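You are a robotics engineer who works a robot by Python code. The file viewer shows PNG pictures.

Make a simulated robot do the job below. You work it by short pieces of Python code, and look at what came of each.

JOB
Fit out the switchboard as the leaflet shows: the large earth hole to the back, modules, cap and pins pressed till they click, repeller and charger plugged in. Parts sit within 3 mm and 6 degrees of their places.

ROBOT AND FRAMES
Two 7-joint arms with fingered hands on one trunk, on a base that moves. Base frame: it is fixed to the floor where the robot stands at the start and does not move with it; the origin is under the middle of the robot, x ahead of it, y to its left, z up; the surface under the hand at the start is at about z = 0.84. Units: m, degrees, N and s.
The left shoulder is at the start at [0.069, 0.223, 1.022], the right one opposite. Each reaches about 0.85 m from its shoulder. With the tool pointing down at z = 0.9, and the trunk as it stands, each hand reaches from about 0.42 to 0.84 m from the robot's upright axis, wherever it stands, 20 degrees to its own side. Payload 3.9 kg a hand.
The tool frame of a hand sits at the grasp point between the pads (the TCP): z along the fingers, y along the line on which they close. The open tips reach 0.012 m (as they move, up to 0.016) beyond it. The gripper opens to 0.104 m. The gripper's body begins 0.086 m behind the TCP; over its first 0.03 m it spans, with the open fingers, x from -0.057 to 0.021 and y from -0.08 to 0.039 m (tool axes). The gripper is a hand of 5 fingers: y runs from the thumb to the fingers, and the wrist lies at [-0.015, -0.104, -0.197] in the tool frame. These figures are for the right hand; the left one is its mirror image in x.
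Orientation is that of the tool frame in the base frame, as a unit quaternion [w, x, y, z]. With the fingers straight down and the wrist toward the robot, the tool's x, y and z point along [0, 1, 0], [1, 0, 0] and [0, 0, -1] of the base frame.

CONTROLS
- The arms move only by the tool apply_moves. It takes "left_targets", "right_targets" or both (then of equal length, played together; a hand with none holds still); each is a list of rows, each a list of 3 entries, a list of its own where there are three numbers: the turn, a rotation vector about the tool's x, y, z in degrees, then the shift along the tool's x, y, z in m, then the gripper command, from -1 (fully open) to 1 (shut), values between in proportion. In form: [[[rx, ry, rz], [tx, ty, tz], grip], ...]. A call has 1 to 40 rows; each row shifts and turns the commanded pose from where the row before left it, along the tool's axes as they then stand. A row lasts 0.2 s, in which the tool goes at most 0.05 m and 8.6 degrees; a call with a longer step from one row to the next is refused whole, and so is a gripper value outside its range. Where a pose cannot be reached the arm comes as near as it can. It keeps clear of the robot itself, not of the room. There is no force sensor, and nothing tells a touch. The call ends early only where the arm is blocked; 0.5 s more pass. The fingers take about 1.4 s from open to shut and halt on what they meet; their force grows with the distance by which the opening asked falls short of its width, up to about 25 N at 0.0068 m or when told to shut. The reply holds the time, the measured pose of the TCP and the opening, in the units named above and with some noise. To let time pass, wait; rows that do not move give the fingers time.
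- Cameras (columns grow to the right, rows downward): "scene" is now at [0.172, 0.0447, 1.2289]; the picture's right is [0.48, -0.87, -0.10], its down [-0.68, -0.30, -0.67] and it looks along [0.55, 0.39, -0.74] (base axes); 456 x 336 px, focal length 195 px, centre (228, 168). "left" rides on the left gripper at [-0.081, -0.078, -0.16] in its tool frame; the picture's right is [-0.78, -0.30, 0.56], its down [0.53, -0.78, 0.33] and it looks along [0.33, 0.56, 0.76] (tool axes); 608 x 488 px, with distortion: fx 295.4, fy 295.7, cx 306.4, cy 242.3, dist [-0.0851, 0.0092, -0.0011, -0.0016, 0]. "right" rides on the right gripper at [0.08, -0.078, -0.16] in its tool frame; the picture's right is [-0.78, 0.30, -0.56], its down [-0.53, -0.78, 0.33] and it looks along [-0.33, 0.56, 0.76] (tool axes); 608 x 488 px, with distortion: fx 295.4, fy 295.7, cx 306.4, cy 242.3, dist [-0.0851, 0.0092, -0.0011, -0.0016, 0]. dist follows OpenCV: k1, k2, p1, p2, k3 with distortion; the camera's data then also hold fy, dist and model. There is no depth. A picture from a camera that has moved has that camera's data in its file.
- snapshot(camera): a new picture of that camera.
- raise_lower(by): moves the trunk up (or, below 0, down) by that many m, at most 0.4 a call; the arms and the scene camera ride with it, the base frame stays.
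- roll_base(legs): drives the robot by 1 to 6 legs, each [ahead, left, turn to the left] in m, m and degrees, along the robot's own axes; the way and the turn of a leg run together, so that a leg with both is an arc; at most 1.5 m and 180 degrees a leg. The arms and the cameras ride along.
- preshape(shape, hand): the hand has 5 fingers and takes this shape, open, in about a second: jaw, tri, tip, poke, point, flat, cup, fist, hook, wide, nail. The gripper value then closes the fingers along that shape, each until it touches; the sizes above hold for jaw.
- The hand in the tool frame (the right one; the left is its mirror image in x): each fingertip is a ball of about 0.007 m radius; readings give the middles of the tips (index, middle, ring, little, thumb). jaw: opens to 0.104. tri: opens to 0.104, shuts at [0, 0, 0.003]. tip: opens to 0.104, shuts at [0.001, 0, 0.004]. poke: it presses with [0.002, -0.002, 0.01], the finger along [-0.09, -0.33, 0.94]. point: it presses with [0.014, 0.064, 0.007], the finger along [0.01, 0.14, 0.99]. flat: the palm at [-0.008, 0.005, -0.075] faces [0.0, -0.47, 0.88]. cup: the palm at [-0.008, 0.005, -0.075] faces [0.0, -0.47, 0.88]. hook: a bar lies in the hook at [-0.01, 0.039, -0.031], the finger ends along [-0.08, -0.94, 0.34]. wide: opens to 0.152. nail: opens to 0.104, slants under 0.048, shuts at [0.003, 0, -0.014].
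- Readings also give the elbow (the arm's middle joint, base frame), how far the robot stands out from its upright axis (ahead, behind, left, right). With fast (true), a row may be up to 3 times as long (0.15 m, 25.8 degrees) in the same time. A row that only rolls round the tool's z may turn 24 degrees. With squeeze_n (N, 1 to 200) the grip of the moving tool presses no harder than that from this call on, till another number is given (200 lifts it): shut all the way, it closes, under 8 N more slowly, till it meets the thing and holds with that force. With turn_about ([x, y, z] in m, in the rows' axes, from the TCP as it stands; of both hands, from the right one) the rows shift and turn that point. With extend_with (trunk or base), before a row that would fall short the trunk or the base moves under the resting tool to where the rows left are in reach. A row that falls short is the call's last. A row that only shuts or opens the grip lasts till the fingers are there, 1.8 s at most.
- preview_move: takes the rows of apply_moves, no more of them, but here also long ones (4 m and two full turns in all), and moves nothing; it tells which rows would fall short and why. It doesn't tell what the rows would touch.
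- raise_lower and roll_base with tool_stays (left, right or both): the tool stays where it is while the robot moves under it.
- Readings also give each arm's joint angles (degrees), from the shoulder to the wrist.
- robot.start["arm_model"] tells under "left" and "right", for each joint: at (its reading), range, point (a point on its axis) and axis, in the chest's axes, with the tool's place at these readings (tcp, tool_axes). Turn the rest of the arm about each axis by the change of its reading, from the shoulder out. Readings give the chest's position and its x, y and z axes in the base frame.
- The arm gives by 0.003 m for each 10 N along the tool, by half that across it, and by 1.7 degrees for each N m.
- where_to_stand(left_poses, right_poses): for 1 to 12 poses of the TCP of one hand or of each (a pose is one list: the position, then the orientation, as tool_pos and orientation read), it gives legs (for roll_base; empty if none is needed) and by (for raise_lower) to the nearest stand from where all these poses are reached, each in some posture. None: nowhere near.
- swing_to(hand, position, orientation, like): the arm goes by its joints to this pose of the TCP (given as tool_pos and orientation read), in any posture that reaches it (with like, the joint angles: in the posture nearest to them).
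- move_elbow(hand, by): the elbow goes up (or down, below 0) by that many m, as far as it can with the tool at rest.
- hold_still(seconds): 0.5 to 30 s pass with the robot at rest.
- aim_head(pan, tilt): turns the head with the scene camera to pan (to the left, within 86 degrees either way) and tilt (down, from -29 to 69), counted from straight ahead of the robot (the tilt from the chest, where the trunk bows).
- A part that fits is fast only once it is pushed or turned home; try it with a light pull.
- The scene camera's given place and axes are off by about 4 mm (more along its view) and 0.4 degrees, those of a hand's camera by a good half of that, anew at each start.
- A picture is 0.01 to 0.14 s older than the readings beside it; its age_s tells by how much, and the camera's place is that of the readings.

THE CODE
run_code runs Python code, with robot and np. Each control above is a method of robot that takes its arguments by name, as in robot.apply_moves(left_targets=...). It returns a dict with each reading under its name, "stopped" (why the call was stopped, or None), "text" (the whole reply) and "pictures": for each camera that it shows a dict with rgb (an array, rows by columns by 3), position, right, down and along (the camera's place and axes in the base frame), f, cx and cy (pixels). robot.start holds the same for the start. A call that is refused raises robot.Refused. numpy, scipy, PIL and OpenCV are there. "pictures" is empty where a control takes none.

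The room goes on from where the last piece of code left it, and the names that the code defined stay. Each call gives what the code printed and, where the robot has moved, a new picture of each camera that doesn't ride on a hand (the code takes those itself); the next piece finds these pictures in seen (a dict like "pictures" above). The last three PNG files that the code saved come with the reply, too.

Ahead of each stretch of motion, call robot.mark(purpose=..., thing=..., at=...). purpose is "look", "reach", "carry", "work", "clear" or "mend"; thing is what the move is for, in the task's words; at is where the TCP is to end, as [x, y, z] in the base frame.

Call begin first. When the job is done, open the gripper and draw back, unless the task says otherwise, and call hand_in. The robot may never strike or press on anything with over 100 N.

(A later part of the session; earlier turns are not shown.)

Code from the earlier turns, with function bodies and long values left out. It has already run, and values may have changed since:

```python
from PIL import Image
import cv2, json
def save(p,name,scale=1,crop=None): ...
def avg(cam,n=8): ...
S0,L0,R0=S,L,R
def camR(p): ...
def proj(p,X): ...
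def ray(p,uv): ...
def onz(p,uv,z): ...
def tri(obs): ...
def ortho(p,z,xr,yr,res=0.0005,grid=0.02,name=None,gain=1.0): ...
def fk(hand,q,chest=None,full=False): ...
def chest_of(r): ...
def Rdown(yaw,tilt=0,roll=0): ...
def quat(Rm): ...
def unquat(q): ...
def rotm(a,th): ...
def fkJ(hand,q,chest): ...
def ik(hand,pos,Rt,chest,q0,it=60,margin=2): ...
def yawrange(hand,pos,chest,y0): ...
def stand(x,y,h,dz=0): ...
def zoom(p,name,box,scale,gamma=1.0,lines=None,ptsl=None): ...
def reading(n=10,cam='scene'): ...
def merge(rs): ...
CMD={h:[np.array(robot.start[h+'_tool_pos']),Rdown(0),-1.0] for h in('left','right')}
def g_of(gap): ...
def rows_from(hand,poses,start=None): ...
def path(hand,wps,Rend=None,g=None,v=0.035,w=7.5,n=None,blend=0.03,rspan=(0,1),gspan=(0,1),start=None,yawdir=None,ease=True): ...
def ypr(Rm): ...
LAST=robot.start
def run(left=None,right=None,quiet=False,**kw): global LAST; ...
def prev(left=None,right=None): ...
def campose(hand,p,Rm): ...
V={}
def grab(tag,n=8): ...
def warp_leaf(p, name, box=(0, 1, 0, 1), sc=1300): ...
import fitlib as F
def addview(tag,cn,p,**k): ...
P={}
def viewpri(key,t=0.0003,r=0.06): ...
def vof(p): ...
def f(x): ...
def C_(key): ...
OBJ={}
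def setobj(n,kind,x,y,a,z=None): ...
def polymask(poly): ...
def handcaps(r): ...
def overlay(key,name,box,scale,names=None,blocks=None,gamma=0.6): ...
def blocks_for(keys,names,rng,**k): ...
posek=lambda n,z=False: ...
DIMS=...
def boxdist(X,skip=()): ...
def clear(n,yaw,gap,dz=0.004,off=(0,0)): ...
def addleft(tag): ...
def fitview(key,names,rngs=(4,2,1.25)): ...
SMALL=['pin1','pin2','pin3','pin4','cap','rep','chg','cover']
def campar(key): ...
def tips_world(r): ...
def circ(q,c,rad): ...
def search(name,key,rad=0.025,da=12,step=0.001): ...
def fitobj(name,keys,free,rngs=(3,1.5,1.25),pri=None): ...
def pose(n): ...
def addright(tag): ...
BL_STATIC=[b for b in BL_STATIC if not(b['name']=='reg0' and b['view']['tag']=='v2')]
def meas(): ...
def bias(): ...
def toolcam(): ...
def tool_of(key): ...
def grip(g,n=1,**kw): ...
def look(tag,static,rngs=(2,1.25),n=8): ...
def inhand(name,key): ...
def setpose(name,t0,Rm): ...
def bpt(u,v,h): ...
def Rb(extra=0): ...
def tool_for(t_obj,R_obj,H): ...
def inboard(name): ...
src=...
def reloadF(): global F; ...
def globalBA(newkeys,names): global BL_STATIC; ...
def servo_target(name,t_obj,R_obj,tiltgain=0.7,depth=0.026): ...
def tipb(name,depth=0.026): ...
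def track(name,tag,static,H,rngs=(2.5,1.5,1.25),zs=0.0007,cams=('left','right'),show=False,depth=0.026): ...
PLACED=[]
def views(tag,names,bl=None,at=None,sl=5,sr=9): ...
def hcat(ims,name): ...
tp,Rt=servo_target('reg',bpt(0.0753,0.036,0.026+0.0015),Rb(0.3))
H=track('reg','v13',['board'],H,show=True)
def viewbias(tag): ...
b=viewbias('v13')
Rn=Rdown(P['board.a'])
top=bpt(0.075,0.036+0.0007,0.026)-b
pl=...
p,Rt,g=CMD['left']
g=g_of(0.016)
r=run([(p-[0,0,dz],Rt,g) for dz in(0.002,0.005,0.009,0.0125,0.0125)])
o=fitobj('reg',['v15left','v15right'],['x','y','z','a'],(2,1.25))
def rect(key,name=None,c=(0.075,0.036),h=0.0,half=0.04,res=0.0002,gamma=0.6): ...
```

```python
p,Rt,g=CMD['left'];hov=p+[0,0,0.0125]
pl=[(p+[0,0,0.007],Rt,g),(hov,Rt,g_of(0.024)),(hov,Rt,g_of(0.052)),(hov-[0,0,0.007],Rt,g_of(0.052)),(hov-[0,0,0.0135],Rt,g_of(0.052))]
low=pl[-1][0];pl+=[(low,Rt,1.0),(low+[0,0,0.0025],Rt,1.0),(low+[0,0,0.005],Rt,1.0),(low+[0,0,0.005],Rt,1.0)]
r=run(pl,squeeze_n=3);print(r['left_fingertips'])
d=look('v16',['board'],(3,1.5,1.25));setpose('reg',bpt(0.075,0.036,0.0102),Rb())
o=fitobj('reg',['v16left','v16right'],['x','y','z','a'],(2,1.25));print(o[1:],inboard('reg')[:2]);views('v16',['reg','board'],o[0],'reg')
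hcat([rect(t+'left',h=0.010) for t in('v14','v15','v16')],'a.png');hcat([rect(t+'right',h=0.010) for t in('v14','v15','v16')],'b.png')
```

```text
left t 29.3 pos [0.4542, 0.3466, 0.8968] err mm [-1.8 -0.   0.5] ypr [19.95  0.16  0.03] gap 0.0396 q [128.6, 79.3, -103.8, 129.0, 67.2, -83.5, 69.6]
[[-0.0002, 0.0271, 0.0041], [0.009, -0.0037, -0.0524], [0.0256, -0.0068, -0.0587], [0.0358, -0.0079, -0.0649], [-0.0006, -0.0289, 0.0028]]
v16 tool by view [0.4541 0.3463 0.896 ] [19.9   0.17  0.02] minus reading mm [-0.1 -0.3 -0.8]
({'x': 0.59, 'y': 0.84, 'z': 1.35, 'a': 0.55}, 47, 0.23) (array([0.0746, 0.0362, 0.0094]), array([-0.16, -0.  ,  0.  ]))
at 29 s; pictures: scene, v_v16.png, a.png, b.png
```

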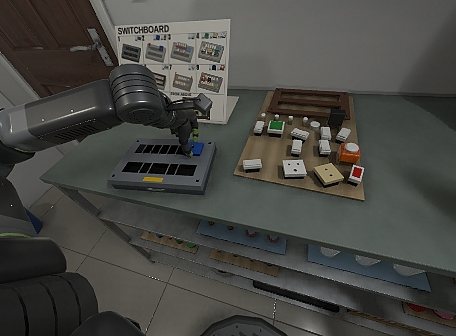

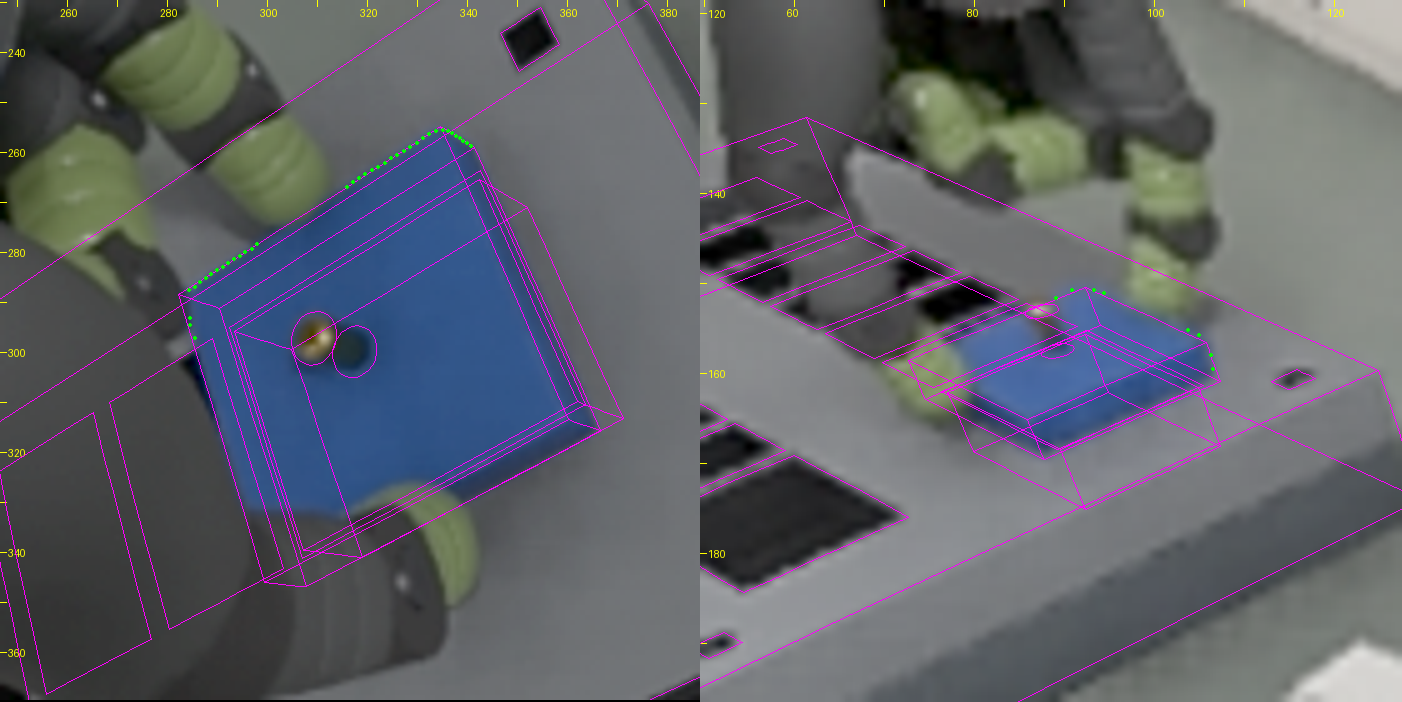

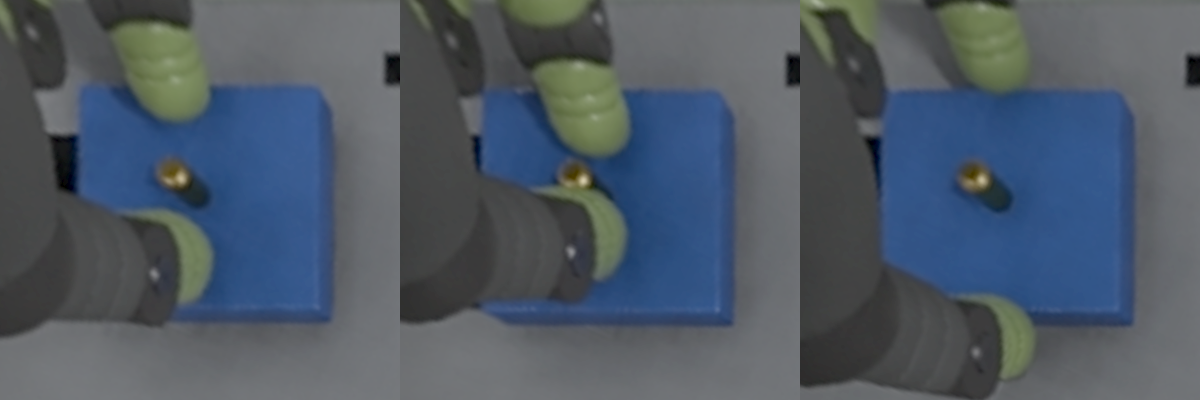

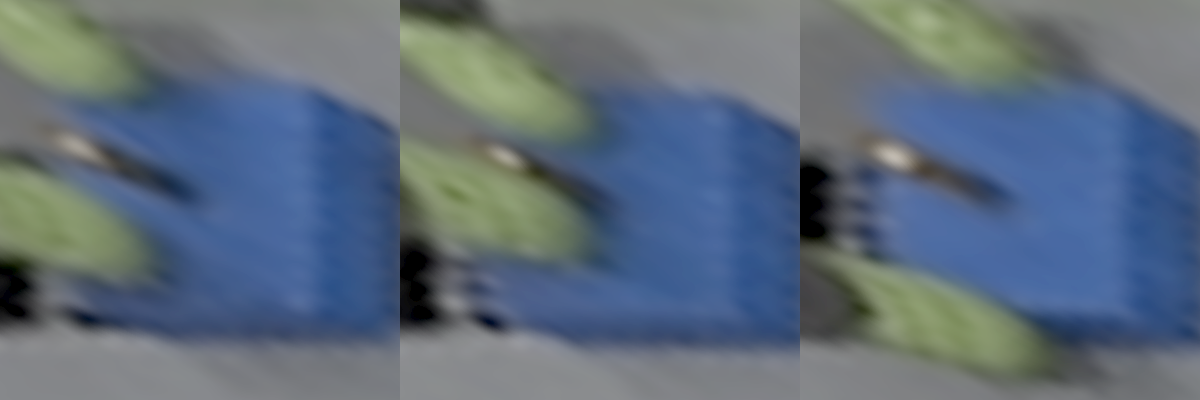

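```python
src=src.replace("hit=(tf>=tn)&(tn>0)&(tn<best);best[hit]=tn[hit];mat[hit]=MID[m]","pen=0.003 if prims[0][1]=='board' else 0\n            hit=(tf>=tn)&(tn>0)&(tn+pen<best);best[hit]=tn[hit]+pen;mat[hit]=MID[m]")
src=src.replace("def frame(P,name,kind):","""_model=model
def model(kind,P):
    if kind.endswith('_s'):return [x for x in _model(kind[:-2],P) if x[1]!='black']
    return _model(kind,P)
def frame(P,name,kind):""")
reloadF();OBJ['reg']='reg_s';PLACED.append('reg')
for t in('v14','v15','v16'):
    setpose('reg',bpt(0.075,0.036,0.0102),Rb());o=fitobj('reg',[t+'left',t+'right'],['x','y','z','a'],(2,1.25));print(t,o[1:],inboard('reg')[:2])
c=F.frame(P,'ind','ind')[0];Rg=Rdown(P['ind.a']-90);p0=CMD['left'][0]
pl0=[(p0,CMD['left'][1],g_of(0.052))]
pl=pl0+path('left',[p0+[0,0,0.055],c+[0,0,0.085],c+[0,0,0.04]],Rg,g=g_of(0.034),rspan=(0.08,0.9),gspan=(0.3,0.8),start=list(pl0[-1]),blend=0.045,v=0.04)
print(len(pl));s=list(pl[-1]);tp=bpt(-0.0875,0.036,0.035)
pl2=path('left',[c,c+[0,0,0.07],tp+[0,0,0.04],tp,tp-[0,0,0.025]],Rdown(-70),rspan=(0.2,0.8),start=s,v=0.05,ease=False)
prev(pl+pl2[:40-len(pl)]);print(len(pl2))
```

```text
v14 ({'x': 0.14, 'y': 0.23, 'z': 0.42, 'a': 0.31}, 149, 0.31) (array([0.0748, 0.0365, 0.0103]), array([ 0.08, -0.  ,  0.  ]))
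v15 ({'x': 0.13, 'y': 0.22, 'z': 0.41, 'a': 0.3}, 151, 0.17) (array([0.0746, 0.0362, 0.0097]), array([-0.37, -0.  ,  0.  ]))
v16 ({'x': 0.19, 'y': 0.25, 'z': 0.46, 'a': 0.34}, 123, 0.21) (array([0.0747, 0.036 , 0.0098]), array([-0.08, -0.  ,  0.  ]))
21
every row is in reach
left fingertips at the last pose, as now bent (base frame): [[0.406, 0.473, 0.886], [0.404, 0.505, 0.942], [0.418, 0.513, 0.949], [0.428, 0.518, 0.955], [0.387, 0.526, 0.887]]
14
at 29 s; pictures: scene
```

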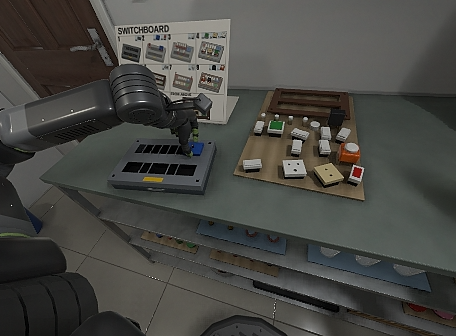

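```python
TRAY=['ind','grn','s3','s2']+list('ABCDEFG')+SMALL
robot.mark(purpose='reach',thing='indicator module',at=c.tolist())
r=run(pl+[pl[-1]],squeeze_n=18);print(r['left_fingertips'])
cnt=[16]
def ntag():cnt[0]+=1;return 'v%d'%cnt[0]
def statics(ex=()):return [n for n in TRAY+['board']+PLACED if n not in ex]
def locate(name,rad=0.012,free='xya',show=True):
    tag=ntag();look(tag,statics([name]),(3,1.5,1.25));old=pose(name)
    o=fitobj(name,[tag+'left',tag+'right'],list(free),(2,1.25))
    if np.abs(pose(name)-old)[:2].max()>0.001 or o[3]>0.4:
        print('  search',search(name,tag+'left',rad=0.035));o=fitobj(name,[tag+'left',tag+'right'],list(free))
    t0,Rm=F.frame(P,name,OBJ[name]);tp,Rt=tool_of(tag+'left');T=tp+np.array(LAST['left_fingertips'])[[0,4]]@Rt.T
    print(' ',name,pose(name),'moved',np.round((pose(name)-old)[[0,1,3]]*[1e3,1e3,1],1),o[1:],'tips in part',np.round((T-t0)@Rm*1e3,1).tolist())
    if show:views(tag,[n for n in OBJ if n!='board'],o[0],name)
    return tag
tag=locate('ind');print(clear('ind',P['ind.a']-90,0.034))
```

```text
left t 35.5 pos [0.5442, -0.0433, 0.9164] err mm [-0.3  0.1  2.7] ypr [-93.67   0.11  -0.  ] gap 0.0338 q [110.2, 17.6, -86.2, 74.1, 118.5, -68.5, -39.3]
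[[-0.0001, 0.024, 0.004], [0.0073, -0.0037, -0.0485], [0.0256, -0.0066, -0.0566], [0.036, -0.008, -0.0618], [0.0003, -0.025, 0.0032]]
v17 tool by view [ 0.5444 -0.0423  0.9158] [-93.62   0.11   0.1 ] minus reading mm [ 0.2  1.  -0.6]
  ind [ 0.5446 -0.0433  0.8737 -3.7498  0.      0.    ] moved [0.1 0.1 0. ] ({'x': 0.1, 'y': 0.06, 'a': 0.3}, 219, 0.25) tips in part [[23.0, -0.3, 38.1], [-26.0, 0.0, 39.0]]
[(np.float64(41.0), 'rep'), (np.float64(10.6), 's2')]
at 35 s; pictures: scene, v_v17.png
```

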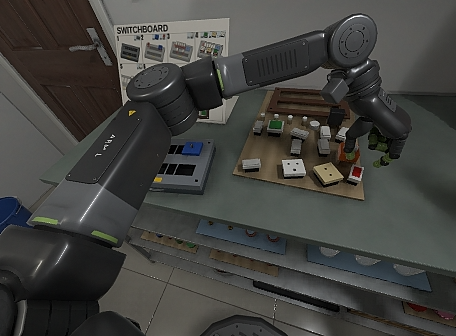

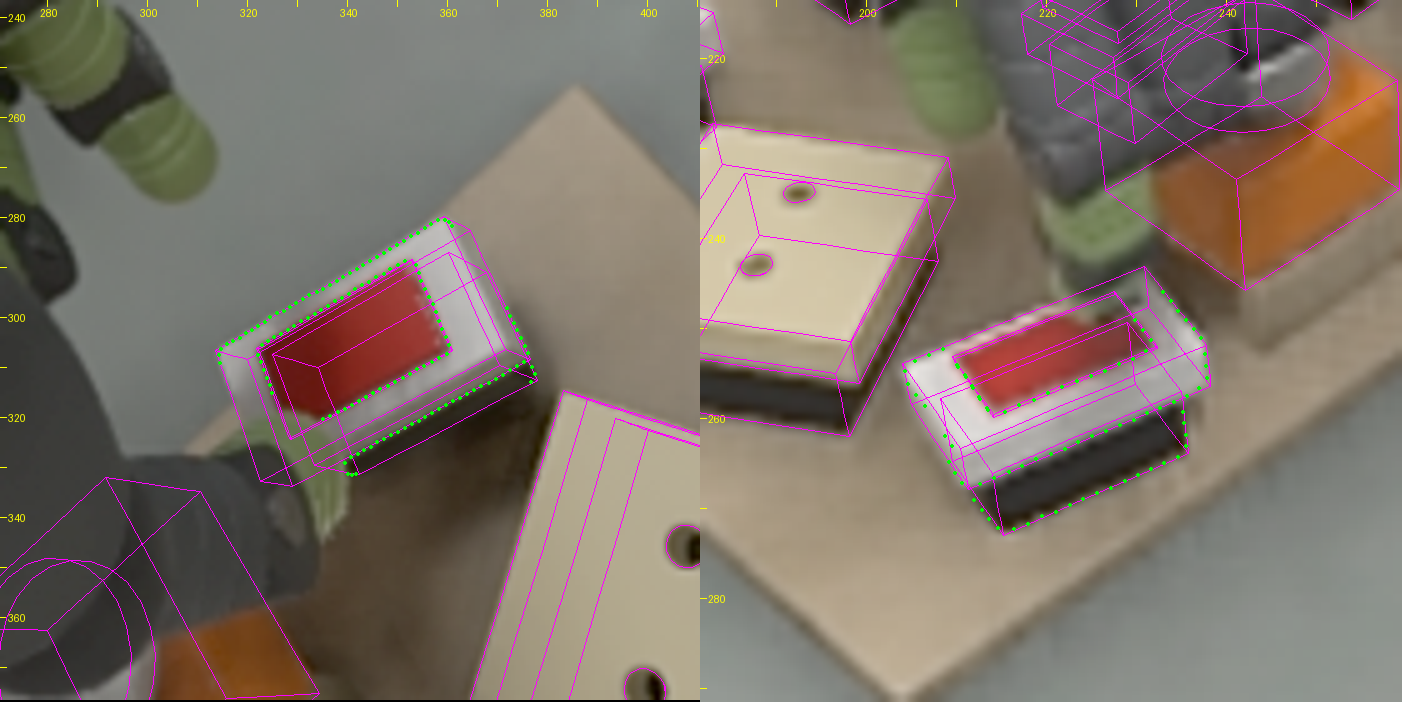

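```python
def descend(name,yaw,tag,dz=-0.0005,yoff=0.0006,xoff=0.0,thing=None):
    c=F.frame(P,name,OBJ[name])[0];Rg=Rdown(yaw);tg=c+[0,0,dz]+Rg[:,1]*yoff+Rg[:,0]*xoff;b=viewbias(tag)
    if thing:robot.mark(purpose='reach',thing=thing,at=tg.tolist())
    h=CMD['left'][0][2]-(tg-b)[2];pl=path('left',[tg-b+[0,0,h*0.65],tg-b],Rg,v=0.016,blend=0.01,rspan=(0,0.5));return run(pl+[pl[-1]])
r=descend('ind',P['ind.a']-90,tag);tag=locate('ind')
```

```text
left t 36.6 pos [0.5431, -0.0452, 0.8713] err mm [-1.5 -0.2  0.3] ypr [-93.67   0.12   0.11] gap 0.0338 q [106.9, 18.0, -88.7, 75.9, 116.7, -64.2, -40.2]
v18 tool by view [ 0.5429 -0.043   0.8716] [-93.96   0.08   0.12] minus reading mm [-0.2  2.2  0.3]
  search (np.float64(0.7664105669160143), array([-0.001,  0.   ,  0.   ]), np.float64(0.0))
  ind [ 0.5434 -0.0426  0.8737 -4.9081  0.      0.    ] moved [-1.2  0.7 -1.2] ({'x': 0.11, 'y': 0.08, 'a': 0.39}, 144, 0.43) tips in part [[24.4, -0.1, -6.1], [-24.6, -0.6, -5.3]]
at 37 s; pictures: scene, v_v18.png
```

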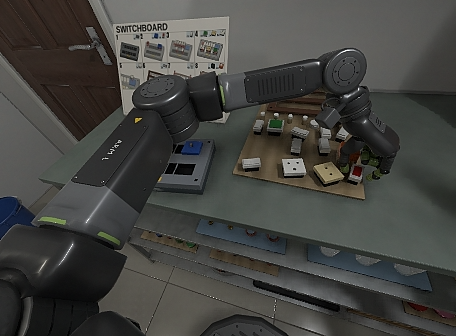

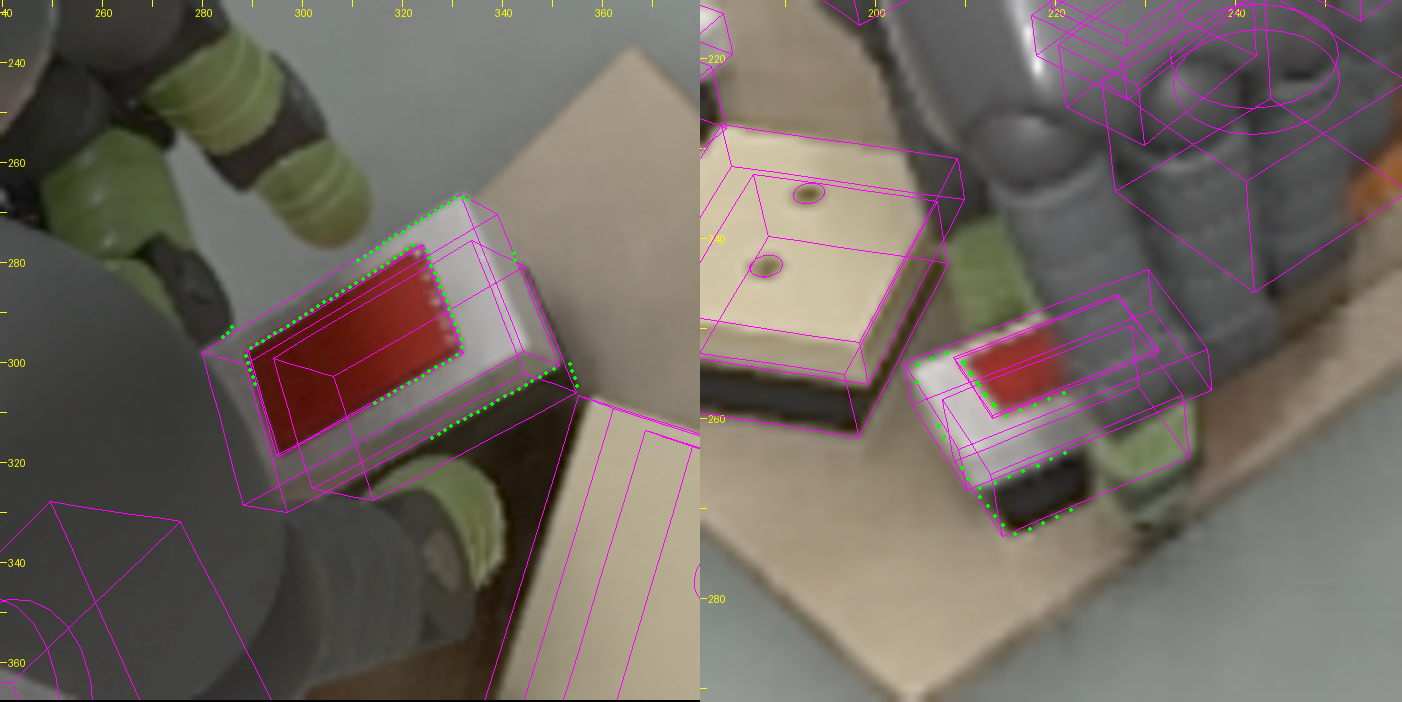

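```python
def close_and_measure(name,sq=16,depth=0.026):
    r=grip(1.0,squeeze_n=sq);print('  tips',r['left_fingertips'][0],r['left_fingertips'][4])
    tag=ntag();look(tag,statics([name]),(3,1.5,1.25))
    o=fitobj(name,[tag+'left'],['x','y','a'],(2.5,1.5,1.25));H=inhand(name,tag+'left');print('  inhand',np.round(H[0]*1e3,1),'rel yaw',round(float(P[name+'.a']-ypr(tool_of(tag+'left')[1])[0]),2),o[1:])
    return H,tag,o[0]
def carry(name,H,uv,extra=0,h=0.035,thing='',zc=0.945,yawdir=None,rspan=(0.12,0.85),hend=0.012,via=None):
    tp,Rt=tool_for(bpt(uv[0],uv[1],h),Rb(extra),H);Rt=Rdown(ypr(Rt)[0])
    tp=bpt(uv[0],uv[1],h)-Rt@H[0]
    robot.mark(purpose='carry',thing=thing,at=(tp-[0,0,h-hend]).tolist())
    p0=CMD['left'][0];tp=tp-BIAS0
    pl=path('left',[[p0[0],p0[1],zc]]+(via or [])+[[tp[0],tp[1],max(zc,tp[2]+0.025)],tp],Rt,rspan=rspan,blend=0.035,v=0.038,yawdir=yawdir)
    if name in TRAY:TRAY.remove(name)
    return run(pl+[pl[-1]])
BIAS0=np.array([-0.001,0,0.0005])
H,tag,bl=close_and_measure('ind')
assert np.linalg.norm(H[0])<0.005 and 0.013<LAST['left_finger_gap']<0.024
r=carry('ind',H,(-0.0875,0.036),thing='indicator module')
tag=ntag();H=track('ind',tag,['board']+PLACED,H,show=True);save(V[tag]['left'],'l.png',2)
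```

```text
left t 38.2 pos [0.5431, -0.0457, 0.8714] err mm [-1.5 -0.7  0.4] ypr [-93.67   0.11  -0.  ] gap 0.0147 q [107.0, 18.0, -88.7, 75.8, 116.7, -64.2, -40.2]
  tips [0.0004, 0.014, 0.0045] [0.0007, -0.0173, 0.003]
v19 tool by view [ 0.5429 -0.0436  0.8718] [-93.97   0.07   0.09] minus reading mm [-0.2  2.1  0.4]
  inhand [ 0.6 -0.5 -1.8] rel yaw 87.22 ({'x': 0.12, 'y': 0.14, 'a': 0.55}, 62, 0.3)
left t 43.2 pos [0.3977, 0.4989, 0.9121] err mm [-1.1  1.  -0. ] ypr [-67.27  -0.11  -0.02] gap 0.0146 q [104.1, 90.7, -76.6, 85.1, 123.9, -92.7, -67.1]
v20 tool by view [0.3992 0.4993 0.9123] [-67.18  -0.    -0.17] minus reading mm [1.5 0.4 0.2]
  ind top [-88.42  37.15  35.01] ang [ 1.47 -0.8   1.4 ] tip [-89.05  36.79   9.02] inhand [ 0.  -0.6 -2.2] fit ({'x': 0.22, 'y': 0.15, 'z': 0.36, 'a': 0.53, 'ru': 0.62, 'rv': 0.6}, 106, 0.16)
at 43 s; pictures: scene, v_v20.png, l.png
```

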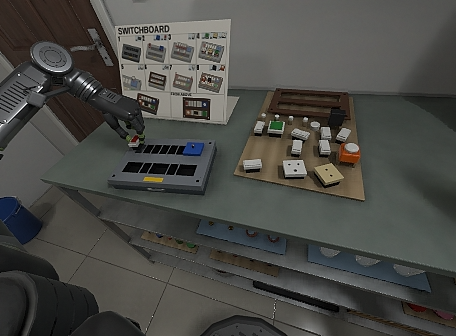

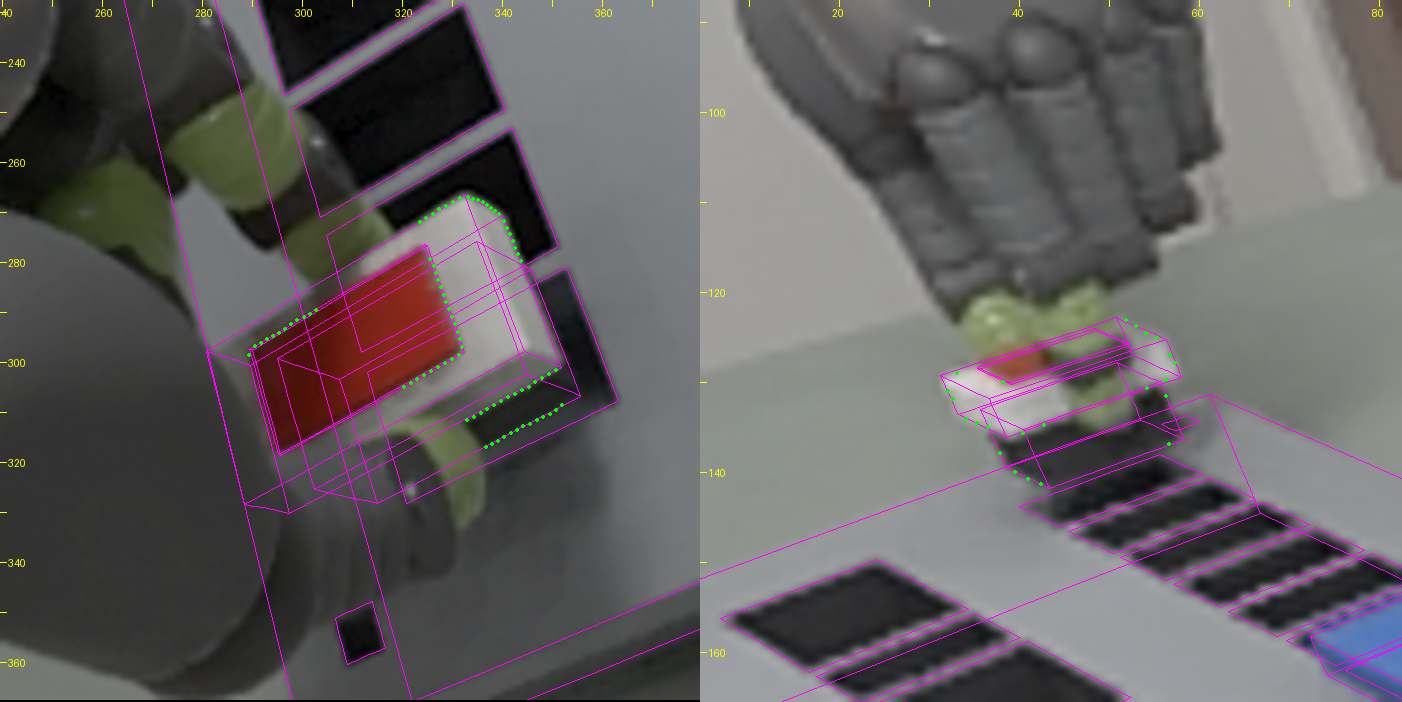

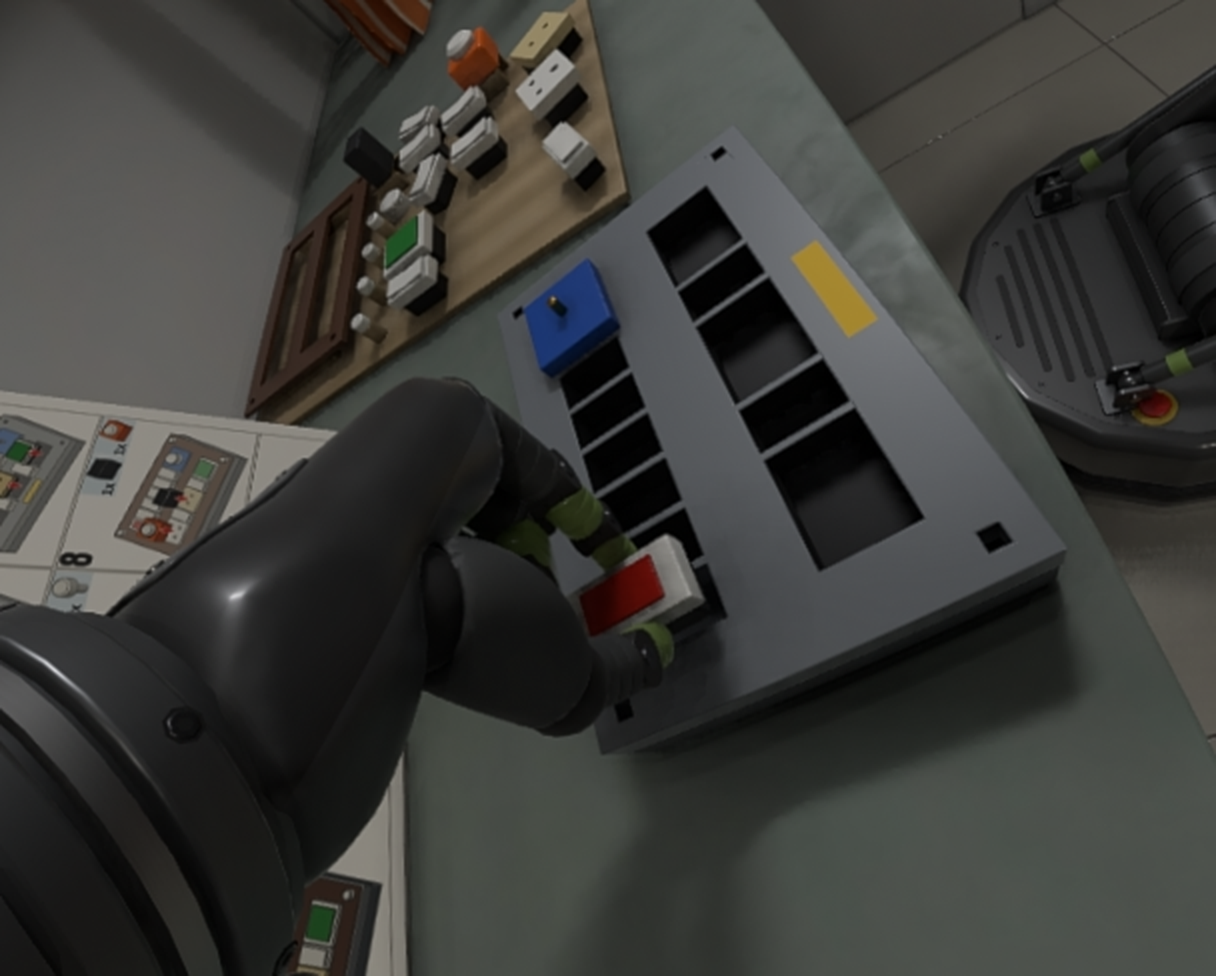

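```python
fitview('v20left',statics(['ind']),(2,1.25));sd=globalBA(['v20left','v17left'],[n for n in statics(['ind']) if n!='reg'])
def refit(name,tag,static,depth=0.026):
    for cn in('left','right'):fitview(tag+cn,static,(1.5,1.25))
    o=fitobj(name,[tag+'left',tag+'right'],['x','y','z','a','ru','rv'],(1.5,1.25),pri={name+'.ru':(0,1.5),name+'.rv':(0,1.5)});t,a,_=inboard(name);print(name,np.round(t*1e3,2),a,tipb(name,depth),o[1:]);return inhand(name,tag+'left')
setpose('reg',bpt(0.0748,0.036,0.0098),Rb())
H=refit('ind',tag,['board']+PLACED)
def mouth(name,uv,H,extra=0,depth=0.026,gap=0.002,base=0.0,tg=0.7,show=True):
    tp,Rt=servo_target(name,bpt(uv[0],uv[1],base+depth+gap),Rb(extra),tg,depth)
    pl=path('left',[tp],Rt,n=2);run(pl+[pl[-1]]);tag=ntag();return track(name,tag,['board']+PLACED,H,show=show,depth=depth),tag
H,tag=mouth('ind',(-0.0875,0.036),H)
```

```text
left [0.34 0.22 0.18] [ 0.164 -0.169 -0.111] [0.44 0.33 0.58]
right [-1.3   1.54 -3.96] [0.059 0.06  0.328] [0.5  0.54 0.65]
board [ 0.3944  0.4045  0.8794 19.924   0.      0.    ] zt 0.847800276455022
Traceback (most recent call last):
  File "code43", line 7, in <module>
    H=refit('ind',tag,['board']+PLACED)
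  File "code43", line 5, in refit
    o=fitobj(name,[tag+'left',tag+'right'],['x','y','z','a','ru','rv'],(1.5,1.25),pri={name+'.ru':(0,1.5),name+'.rv':(0,1.5)});t,a,_=inboard(name);print(name,np.round(t*1e3,2),a,tipb(name,depth),o[1:]);return inhand(name,tag+'left')
  File "code19", line 19, in fitobj
    r=np.concatenate([b['r'] for b in bl]);return bl,{k.split('.')[1]:round(float(v)*(1 if F.isang(k) else 1e3),2) for k,v in sd.items()},len(r),round(float(np.sqrt(np.mean(r**2))),2)
ValueError: need at least one array to concatenate
at 43 s; pictures: none, as the robot has not moved
```

```python
def retire(name,pose0=None):
    new=name+'0'
    for i,k in enumerate('xya'):P[new+'.'+k]=P[name+'.'+k] if pose0 is None else pose0[i]
    if pose0 is None and name+'.z' in P and OBJ[name] not in('sw','ind','reg','grn','s3','s2'):P[new+'.z']=P[name+'.z']
    for b in BL_STATIC:
        if b['name']==name:b['name']=new;b.pop('used',None)
retire('ind',(0.5445,-0.0434,-3.8))
def place_inhand(name,tag,H):
    tp,Rt=tool_of(tag+'left');setpose(name,tp+Rt@H[0],Rt@H[1])
P['ind.a']=20;place_inhand('ind',tag,H)
sd=globalBA(['v20left','v17left'],[n for n in statics(['ind']) if n!='reg'])
setpose('reg',bpt(0.0748,0.036,0.0098),Rb());place_inhand('ind',tag,H)
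H=refit('ind',tag,['board']+PLACED);print(H[0])
print({k:round(float(P[k])*1e3,2) for k in DIMS})
for k in('v2left','v3left','v5left','v6left','v17left','v20left'):print(k,campar(k),np.round((tool_of(k)[0]-V[k[:-4]]['r']['left_tool_pos'])*1e3,1))
```

```text
left [0.34 0.22 0.2 ] [ 0.164 -0.172 -0.114] [0.43 0.32 0.58]
right [-1.31  1.55 -3.96] [0.061 0.06  0.325] [0.5  0.54 0.64]
board [ 0.3944  0.4045  0.8794 19.922   0.      0.    ] zt 0.8477881450602328
ind [-88.46  37.08  35.13] [ 1.49 -0.82  1.39] [-89.09  36.71   9.14] ({'x': 0.25, 'y': 0.16, 'z': 0.43, 'a': 0.54, 'ru': 0.71, 'rv': 0.62}, 103, 0.16)
[ 0.0003 -0.0007 -0.002 ]
{'zt': 847.79, 'hf': 10.0, 'hb': 15.59, 'W1': 22.77, 'W2': 48.02, 'D': 44.46, 'Wb1': 20.02, 'Wb2': 45.3, 'Db': 34.91, 'lw': 15.62, 'ld': 29.66, 'gw': 38.15, 'gd': 35.83, 'h2u': 9.51, 'h2v': 0.08, 'h2r': 2.77, 'h3u': 10.48, 'h3v': -8.67, 'h3r': 2.98, 'hev': 11.03, 'her': 3.98, 'BW': 250.0, 'BD': 165.0, 'pitch': 25.0, 'vb': 36.0, 'vf': -36.0, 'pw1': 21.57, 'pw2': 46.71, 'pd': 36.8, 'pu': 113.0, 'pv': 68.0, 'ph': 6.97, 'labv': -72.02, 'labw': 50.23, 'labd': 12.14}
v2left (array([ 0.04, -0.16, -0.02]), array([-0.018,  0.004, -0.063])) [-0.3  0.3  0.3]
v3left (array([ 0.2 ,  0.05, -0.3 ]), array([-0.033,  0.034, -0.03 ])) [ 0.6 -0.1  0.2]
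v5left (array([-0.48,  0.85,  0.49]), array([ 0.023, -0.022,  0.051])) [-0.3  0.   0.1]
v6left (array([ 0.1 , -0.84, -0.61]), array([0.039, 0.016, 0.022])) [-1.   0.6  0.4]
v17left (array([-0.05,  0.1 ,  0.27]), array([-0.019, -0.002, -0.044])) [-0.8  1.3 -0.6]
v20left (array([ 0.09,  0.06, -0.  ]), array([-0.014, -0.118, -0.014])) [1.4 0.6 0.5]
at 43 s; pictures: none, as the robot has not moved
```

```python
def mouth(name,uv,H,extra=0,depth=0.026,gap=0.002,base=0.0,tg=0.7,show=True):
    tp,Rt=servo_target(name,bpt(uv[0],uv[1],base+depth+gap),Rb(extra),tg,depth)
    pl=path('left',[tp],Rt,n=2);run(pl+[pl[-1]]);tag=ntag();return track(name,tag,['board']+PLACED,H,show=show,depth=depth),tag
H,tag=mouth('ind',(-0.0875,0.036),H)
```

```text
left t 43.9 pos [0.3979, 0.4962, 0.9058] err mm [-0.4 -0.3  0.8] ypr [-68.44  -1.01   0.39] gap 0.0146 q [103.2, 91.3, -77.2, 85.5, 125.1, -91.5, -69.4]
v21 tool by view [0.3979 0.4972 0.9064] [-68.45  -0.93   0.4 ] minus reading mm [0.  1.  0.6]
  ind top [-86.79  35.16  28.94] ang [ 0.18 -0.37  0.72] tip [-87.12  34.99   2.94] inhand [ 0.3 -0.7 -2. ] fit ({'x': 0.24, 'y': 0.17, 'z': 0.41, 'a': 0.55, 'ru': 0.65, 'rv': 0.63}, 101, 0.18)
at 44 s; pictures: scene, v_v21.png
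```

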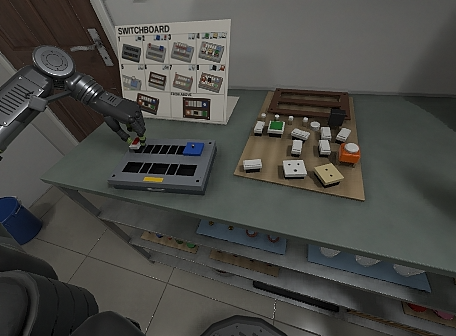

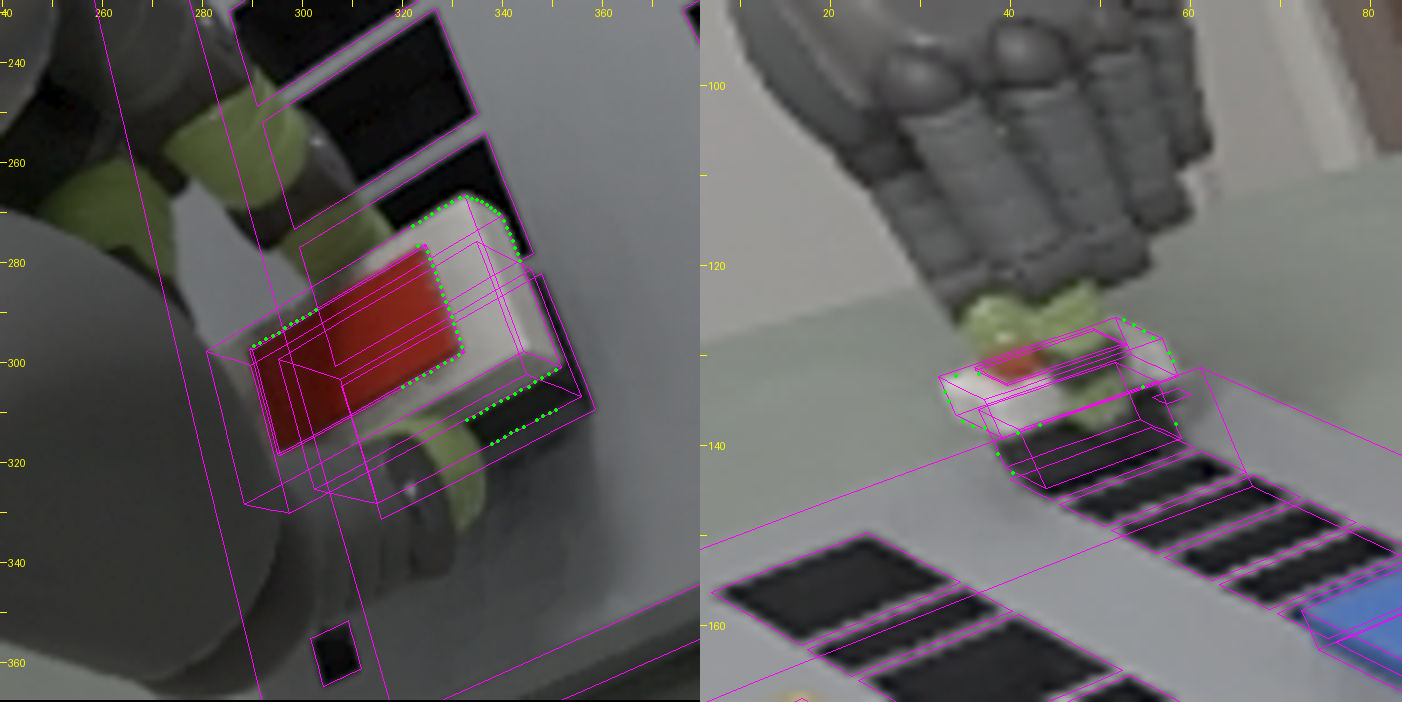

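```python
def insert(name,uv,H,extra=0,depth=0.026,hend=None,gain=0.75,base=0.0,show=True,tg=0.3):
    tb=tipb(name,depth)/1e3;u=tb[0]+gain*(uv[0]-tb[0]);v=tb[1]+gain*(uv[1]-tb[1])
    tp,Rt=servo_target(name,bpt(u,v,base+depth+0.001),Rb(extra),tg,depth)
    if hend is None:hend=0.0135-H[0][2]
    D=base+depth+0.001-hend;g=CMD['left'][2];n=max(2,int(np.ceil(D/0.004)))
    pl=[(tp-[0,0,dz],Rt,g) for dz in list(np.linspace(0,D,n+1))+[D]]
    run(pl);tag=ntag();return track(name,tag,['board']+PLACED,H,show=show,depth=depth),tag
H,tag=insert('ind',(-0.0875,0.036),H)
```

```text
left t 45.1 pos [0.3973, 0.4974, 0.8947] err mm [-1.5  0.3  3.1] ypr [-69.02  -1.12   0.38] gap 0.0147 q [101.9, 91.6, -78.1, 85.7, 125.5, -90.2, -71.1]
v22 tool by view [0.3974 0.4977 0.8952] [-68.93  -1.05   0.34] minus reading mm [0.1 0.3 0.5]
  ind top [-87.35  34.93  18.07] ang [-0.66  0.92  0.52] tip [-87.59  35.35  -7.93] inhand [ 0.4 -0.7 -2.3] fit ({'x': 0.23, 'y': 0.17, 'z': 0.39, 'a': 0.57, 'ru': 0.66, 'rv': 0.91}, 101, 0.23)
at 45 s; pictures: scene, v_v22.png
```

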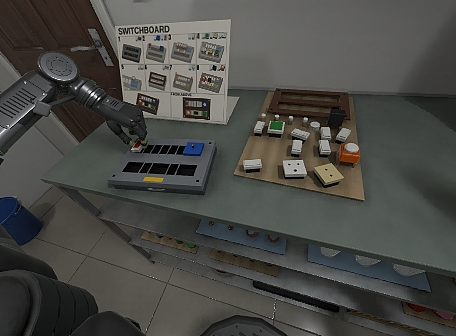

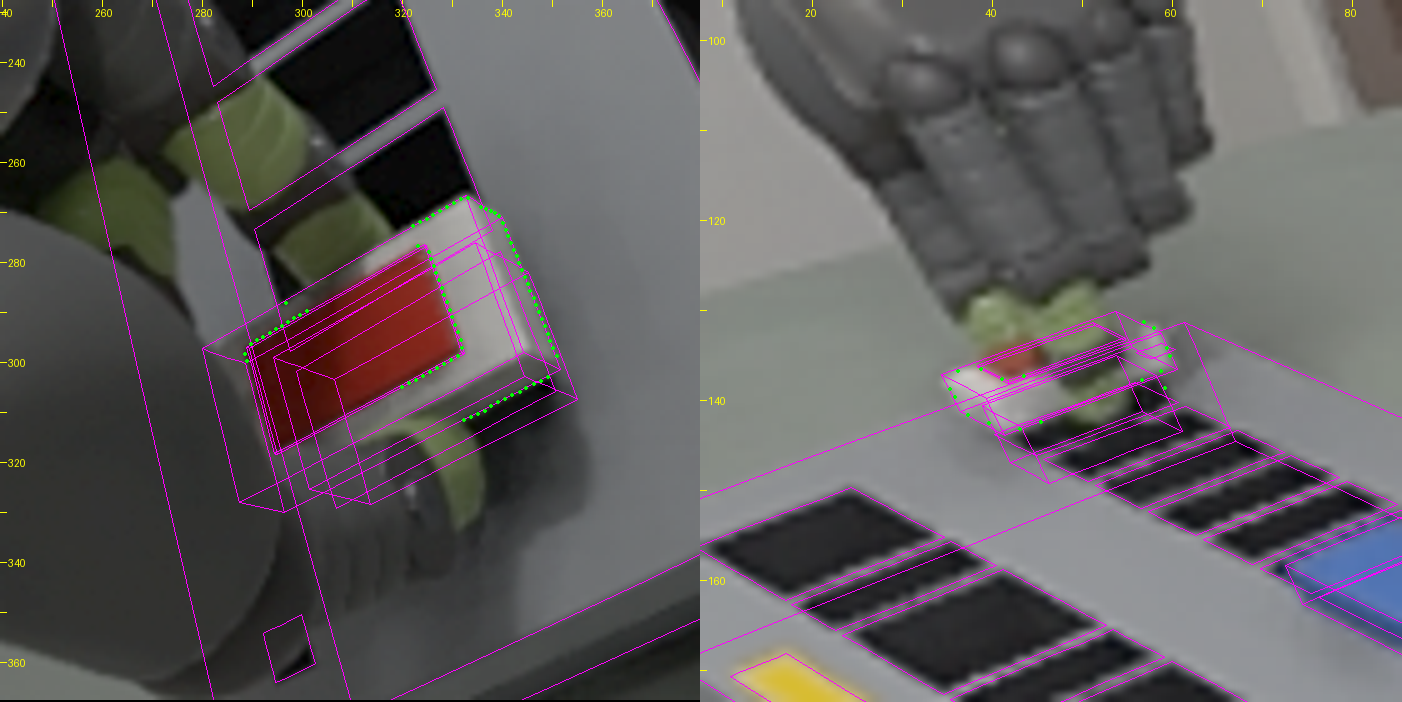

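```python
def over_top(name,uv,tag,yaw,gopen,gpress,h,show=True):
    b=viewbias(tag);b[2]=0.0005;p,Rt,g=CMD['left'];Rn=Rdown(yaw);top=bpt(uv[0],uv[1],h)+Rn[:,1]*0.0005-b
    pl=[(p,Rt,g_of(gopen)),((p+top)/2,Rn,g_of(gopen)),(top,Rn,g_of(gopen)),(top,Rn,g_of(gpress))]
    r=run(pl);return seat(name,uv,show=show)
def seat(name,uv,h=0.0105,extra=0,show=True,rngs=(3,2,1.25)):
    tag=ntag();look(tag,['board']+[n for n in PLACED if n!=name],(3,1.5,1.25))
    if not OBJ[name].endswith('_s'):OBJ[name]+='_s'
    setpose(name,bpt(uv[0],uv[1],h),Rb(extra))
    o=fitobj(name,[tag+'left',tag+'right'],['x','y','z','a'],rngs);t,a,_=inboard(name);print('  seat',name,np.round(t*1e3,2),a,o[1:],'TCP over board',round((tool_of(tag+'left')[0][2]-P['board.z'])*1e3,1))
    if show:views(tag,['board']+list(set(PLACED+[name])),o[0],name)
    return tag
robot.mark(purpose='work',thing='indicator module',at=bpt(-0.0875,0.036,0.022).tolist())
tag=over_top('ind',(-0.0875,0.036),tag,P['board.a']-90,0.031,0.003,0.032)
```

```text
left t 49.1 pos [0.3992, 0.4977, 0.9118] err mm [-0.8 -0.2  0.9] ypr [-69.96  -0.02   0.11] gap 0.0013 q [103.2, 89.9, -75.8, 84.2, 124.1, -94.1, -69.6]
v23 tool by view [0.399  0.499  0.9119] [-69.92  -0.02   0.04] minus reading mm [-0.2  1.3  0.1]
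  seat ind [-87.61  35.04  17.61] [-0.11 -0.    0.  ] ({'x': 0.2, 'y': 0.13, 'z': 0.38, 'a': 0.42}, 131, 0.25) TCP over board 32.5
at 49 s; pictures: scene, v_v23.png
```

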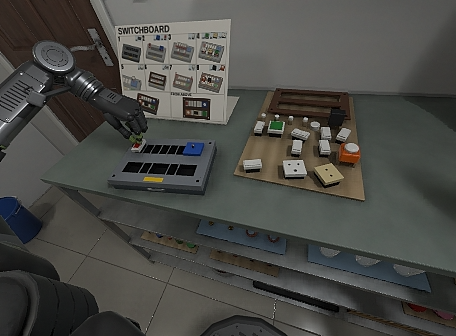

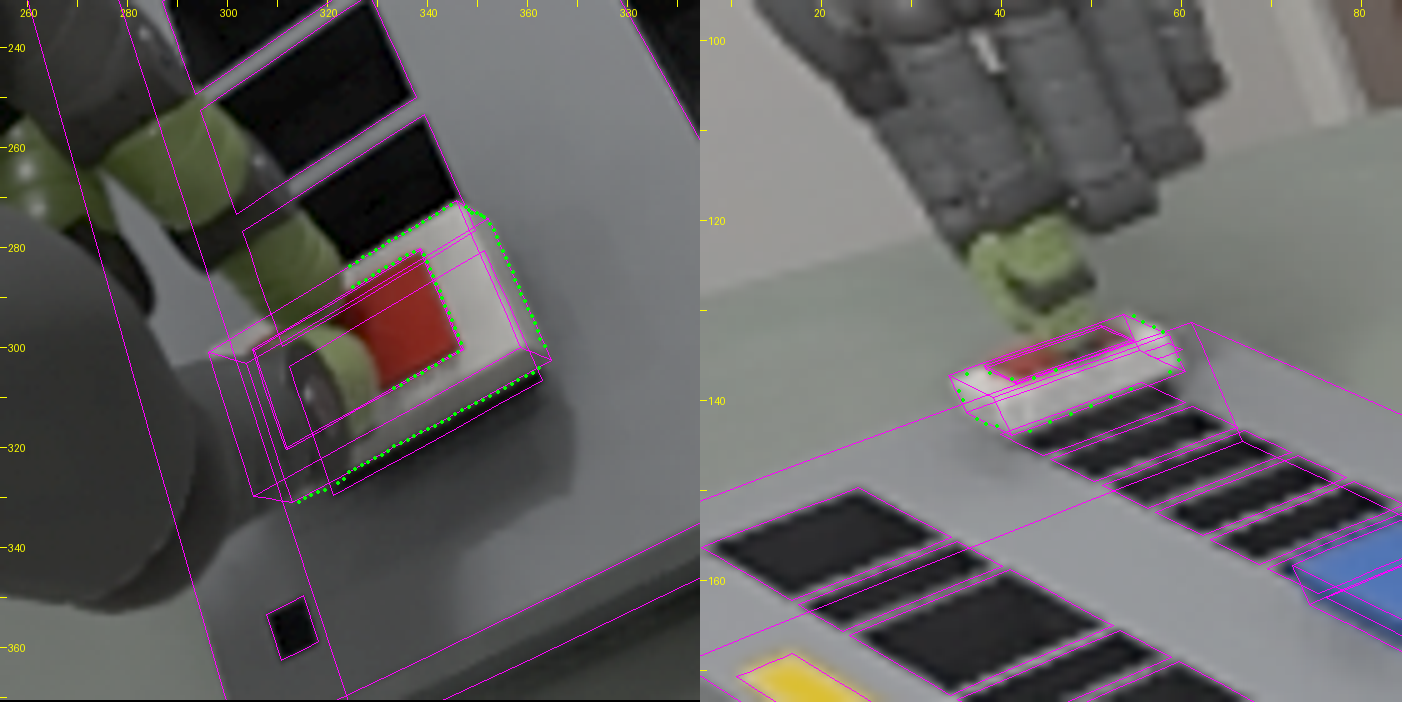

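```python
def crop3(key,X,hw,s,gamma=0.45,lines=None):
    uv=np.round(proj(C_(key),X)).astype(int);return zoom(C_(key),None,(uv[0]-hw,uv[1]-hw,uv[0]+hw,uv[1]+hw),s,gamma,lines)
X=bpt(-0.075,0.036,0)
hcat([crop3('v1left',X,30,9),crop3('v6left',X,30,9),crop3('v16right',X,20,13)],'a.png')
hcat([crop3('v20left',bpt(-0.03,-0.036,0),100,5,0.4),zoom(S0,None,(128,135,168,175),12,0.5)],'b.png')
warp_leaf(C_('v6left'),'lf.png',(0,1,0.0,0.9),1500)
```

```text
at 49 s; pictures: a.png, b.png, lf.png
```

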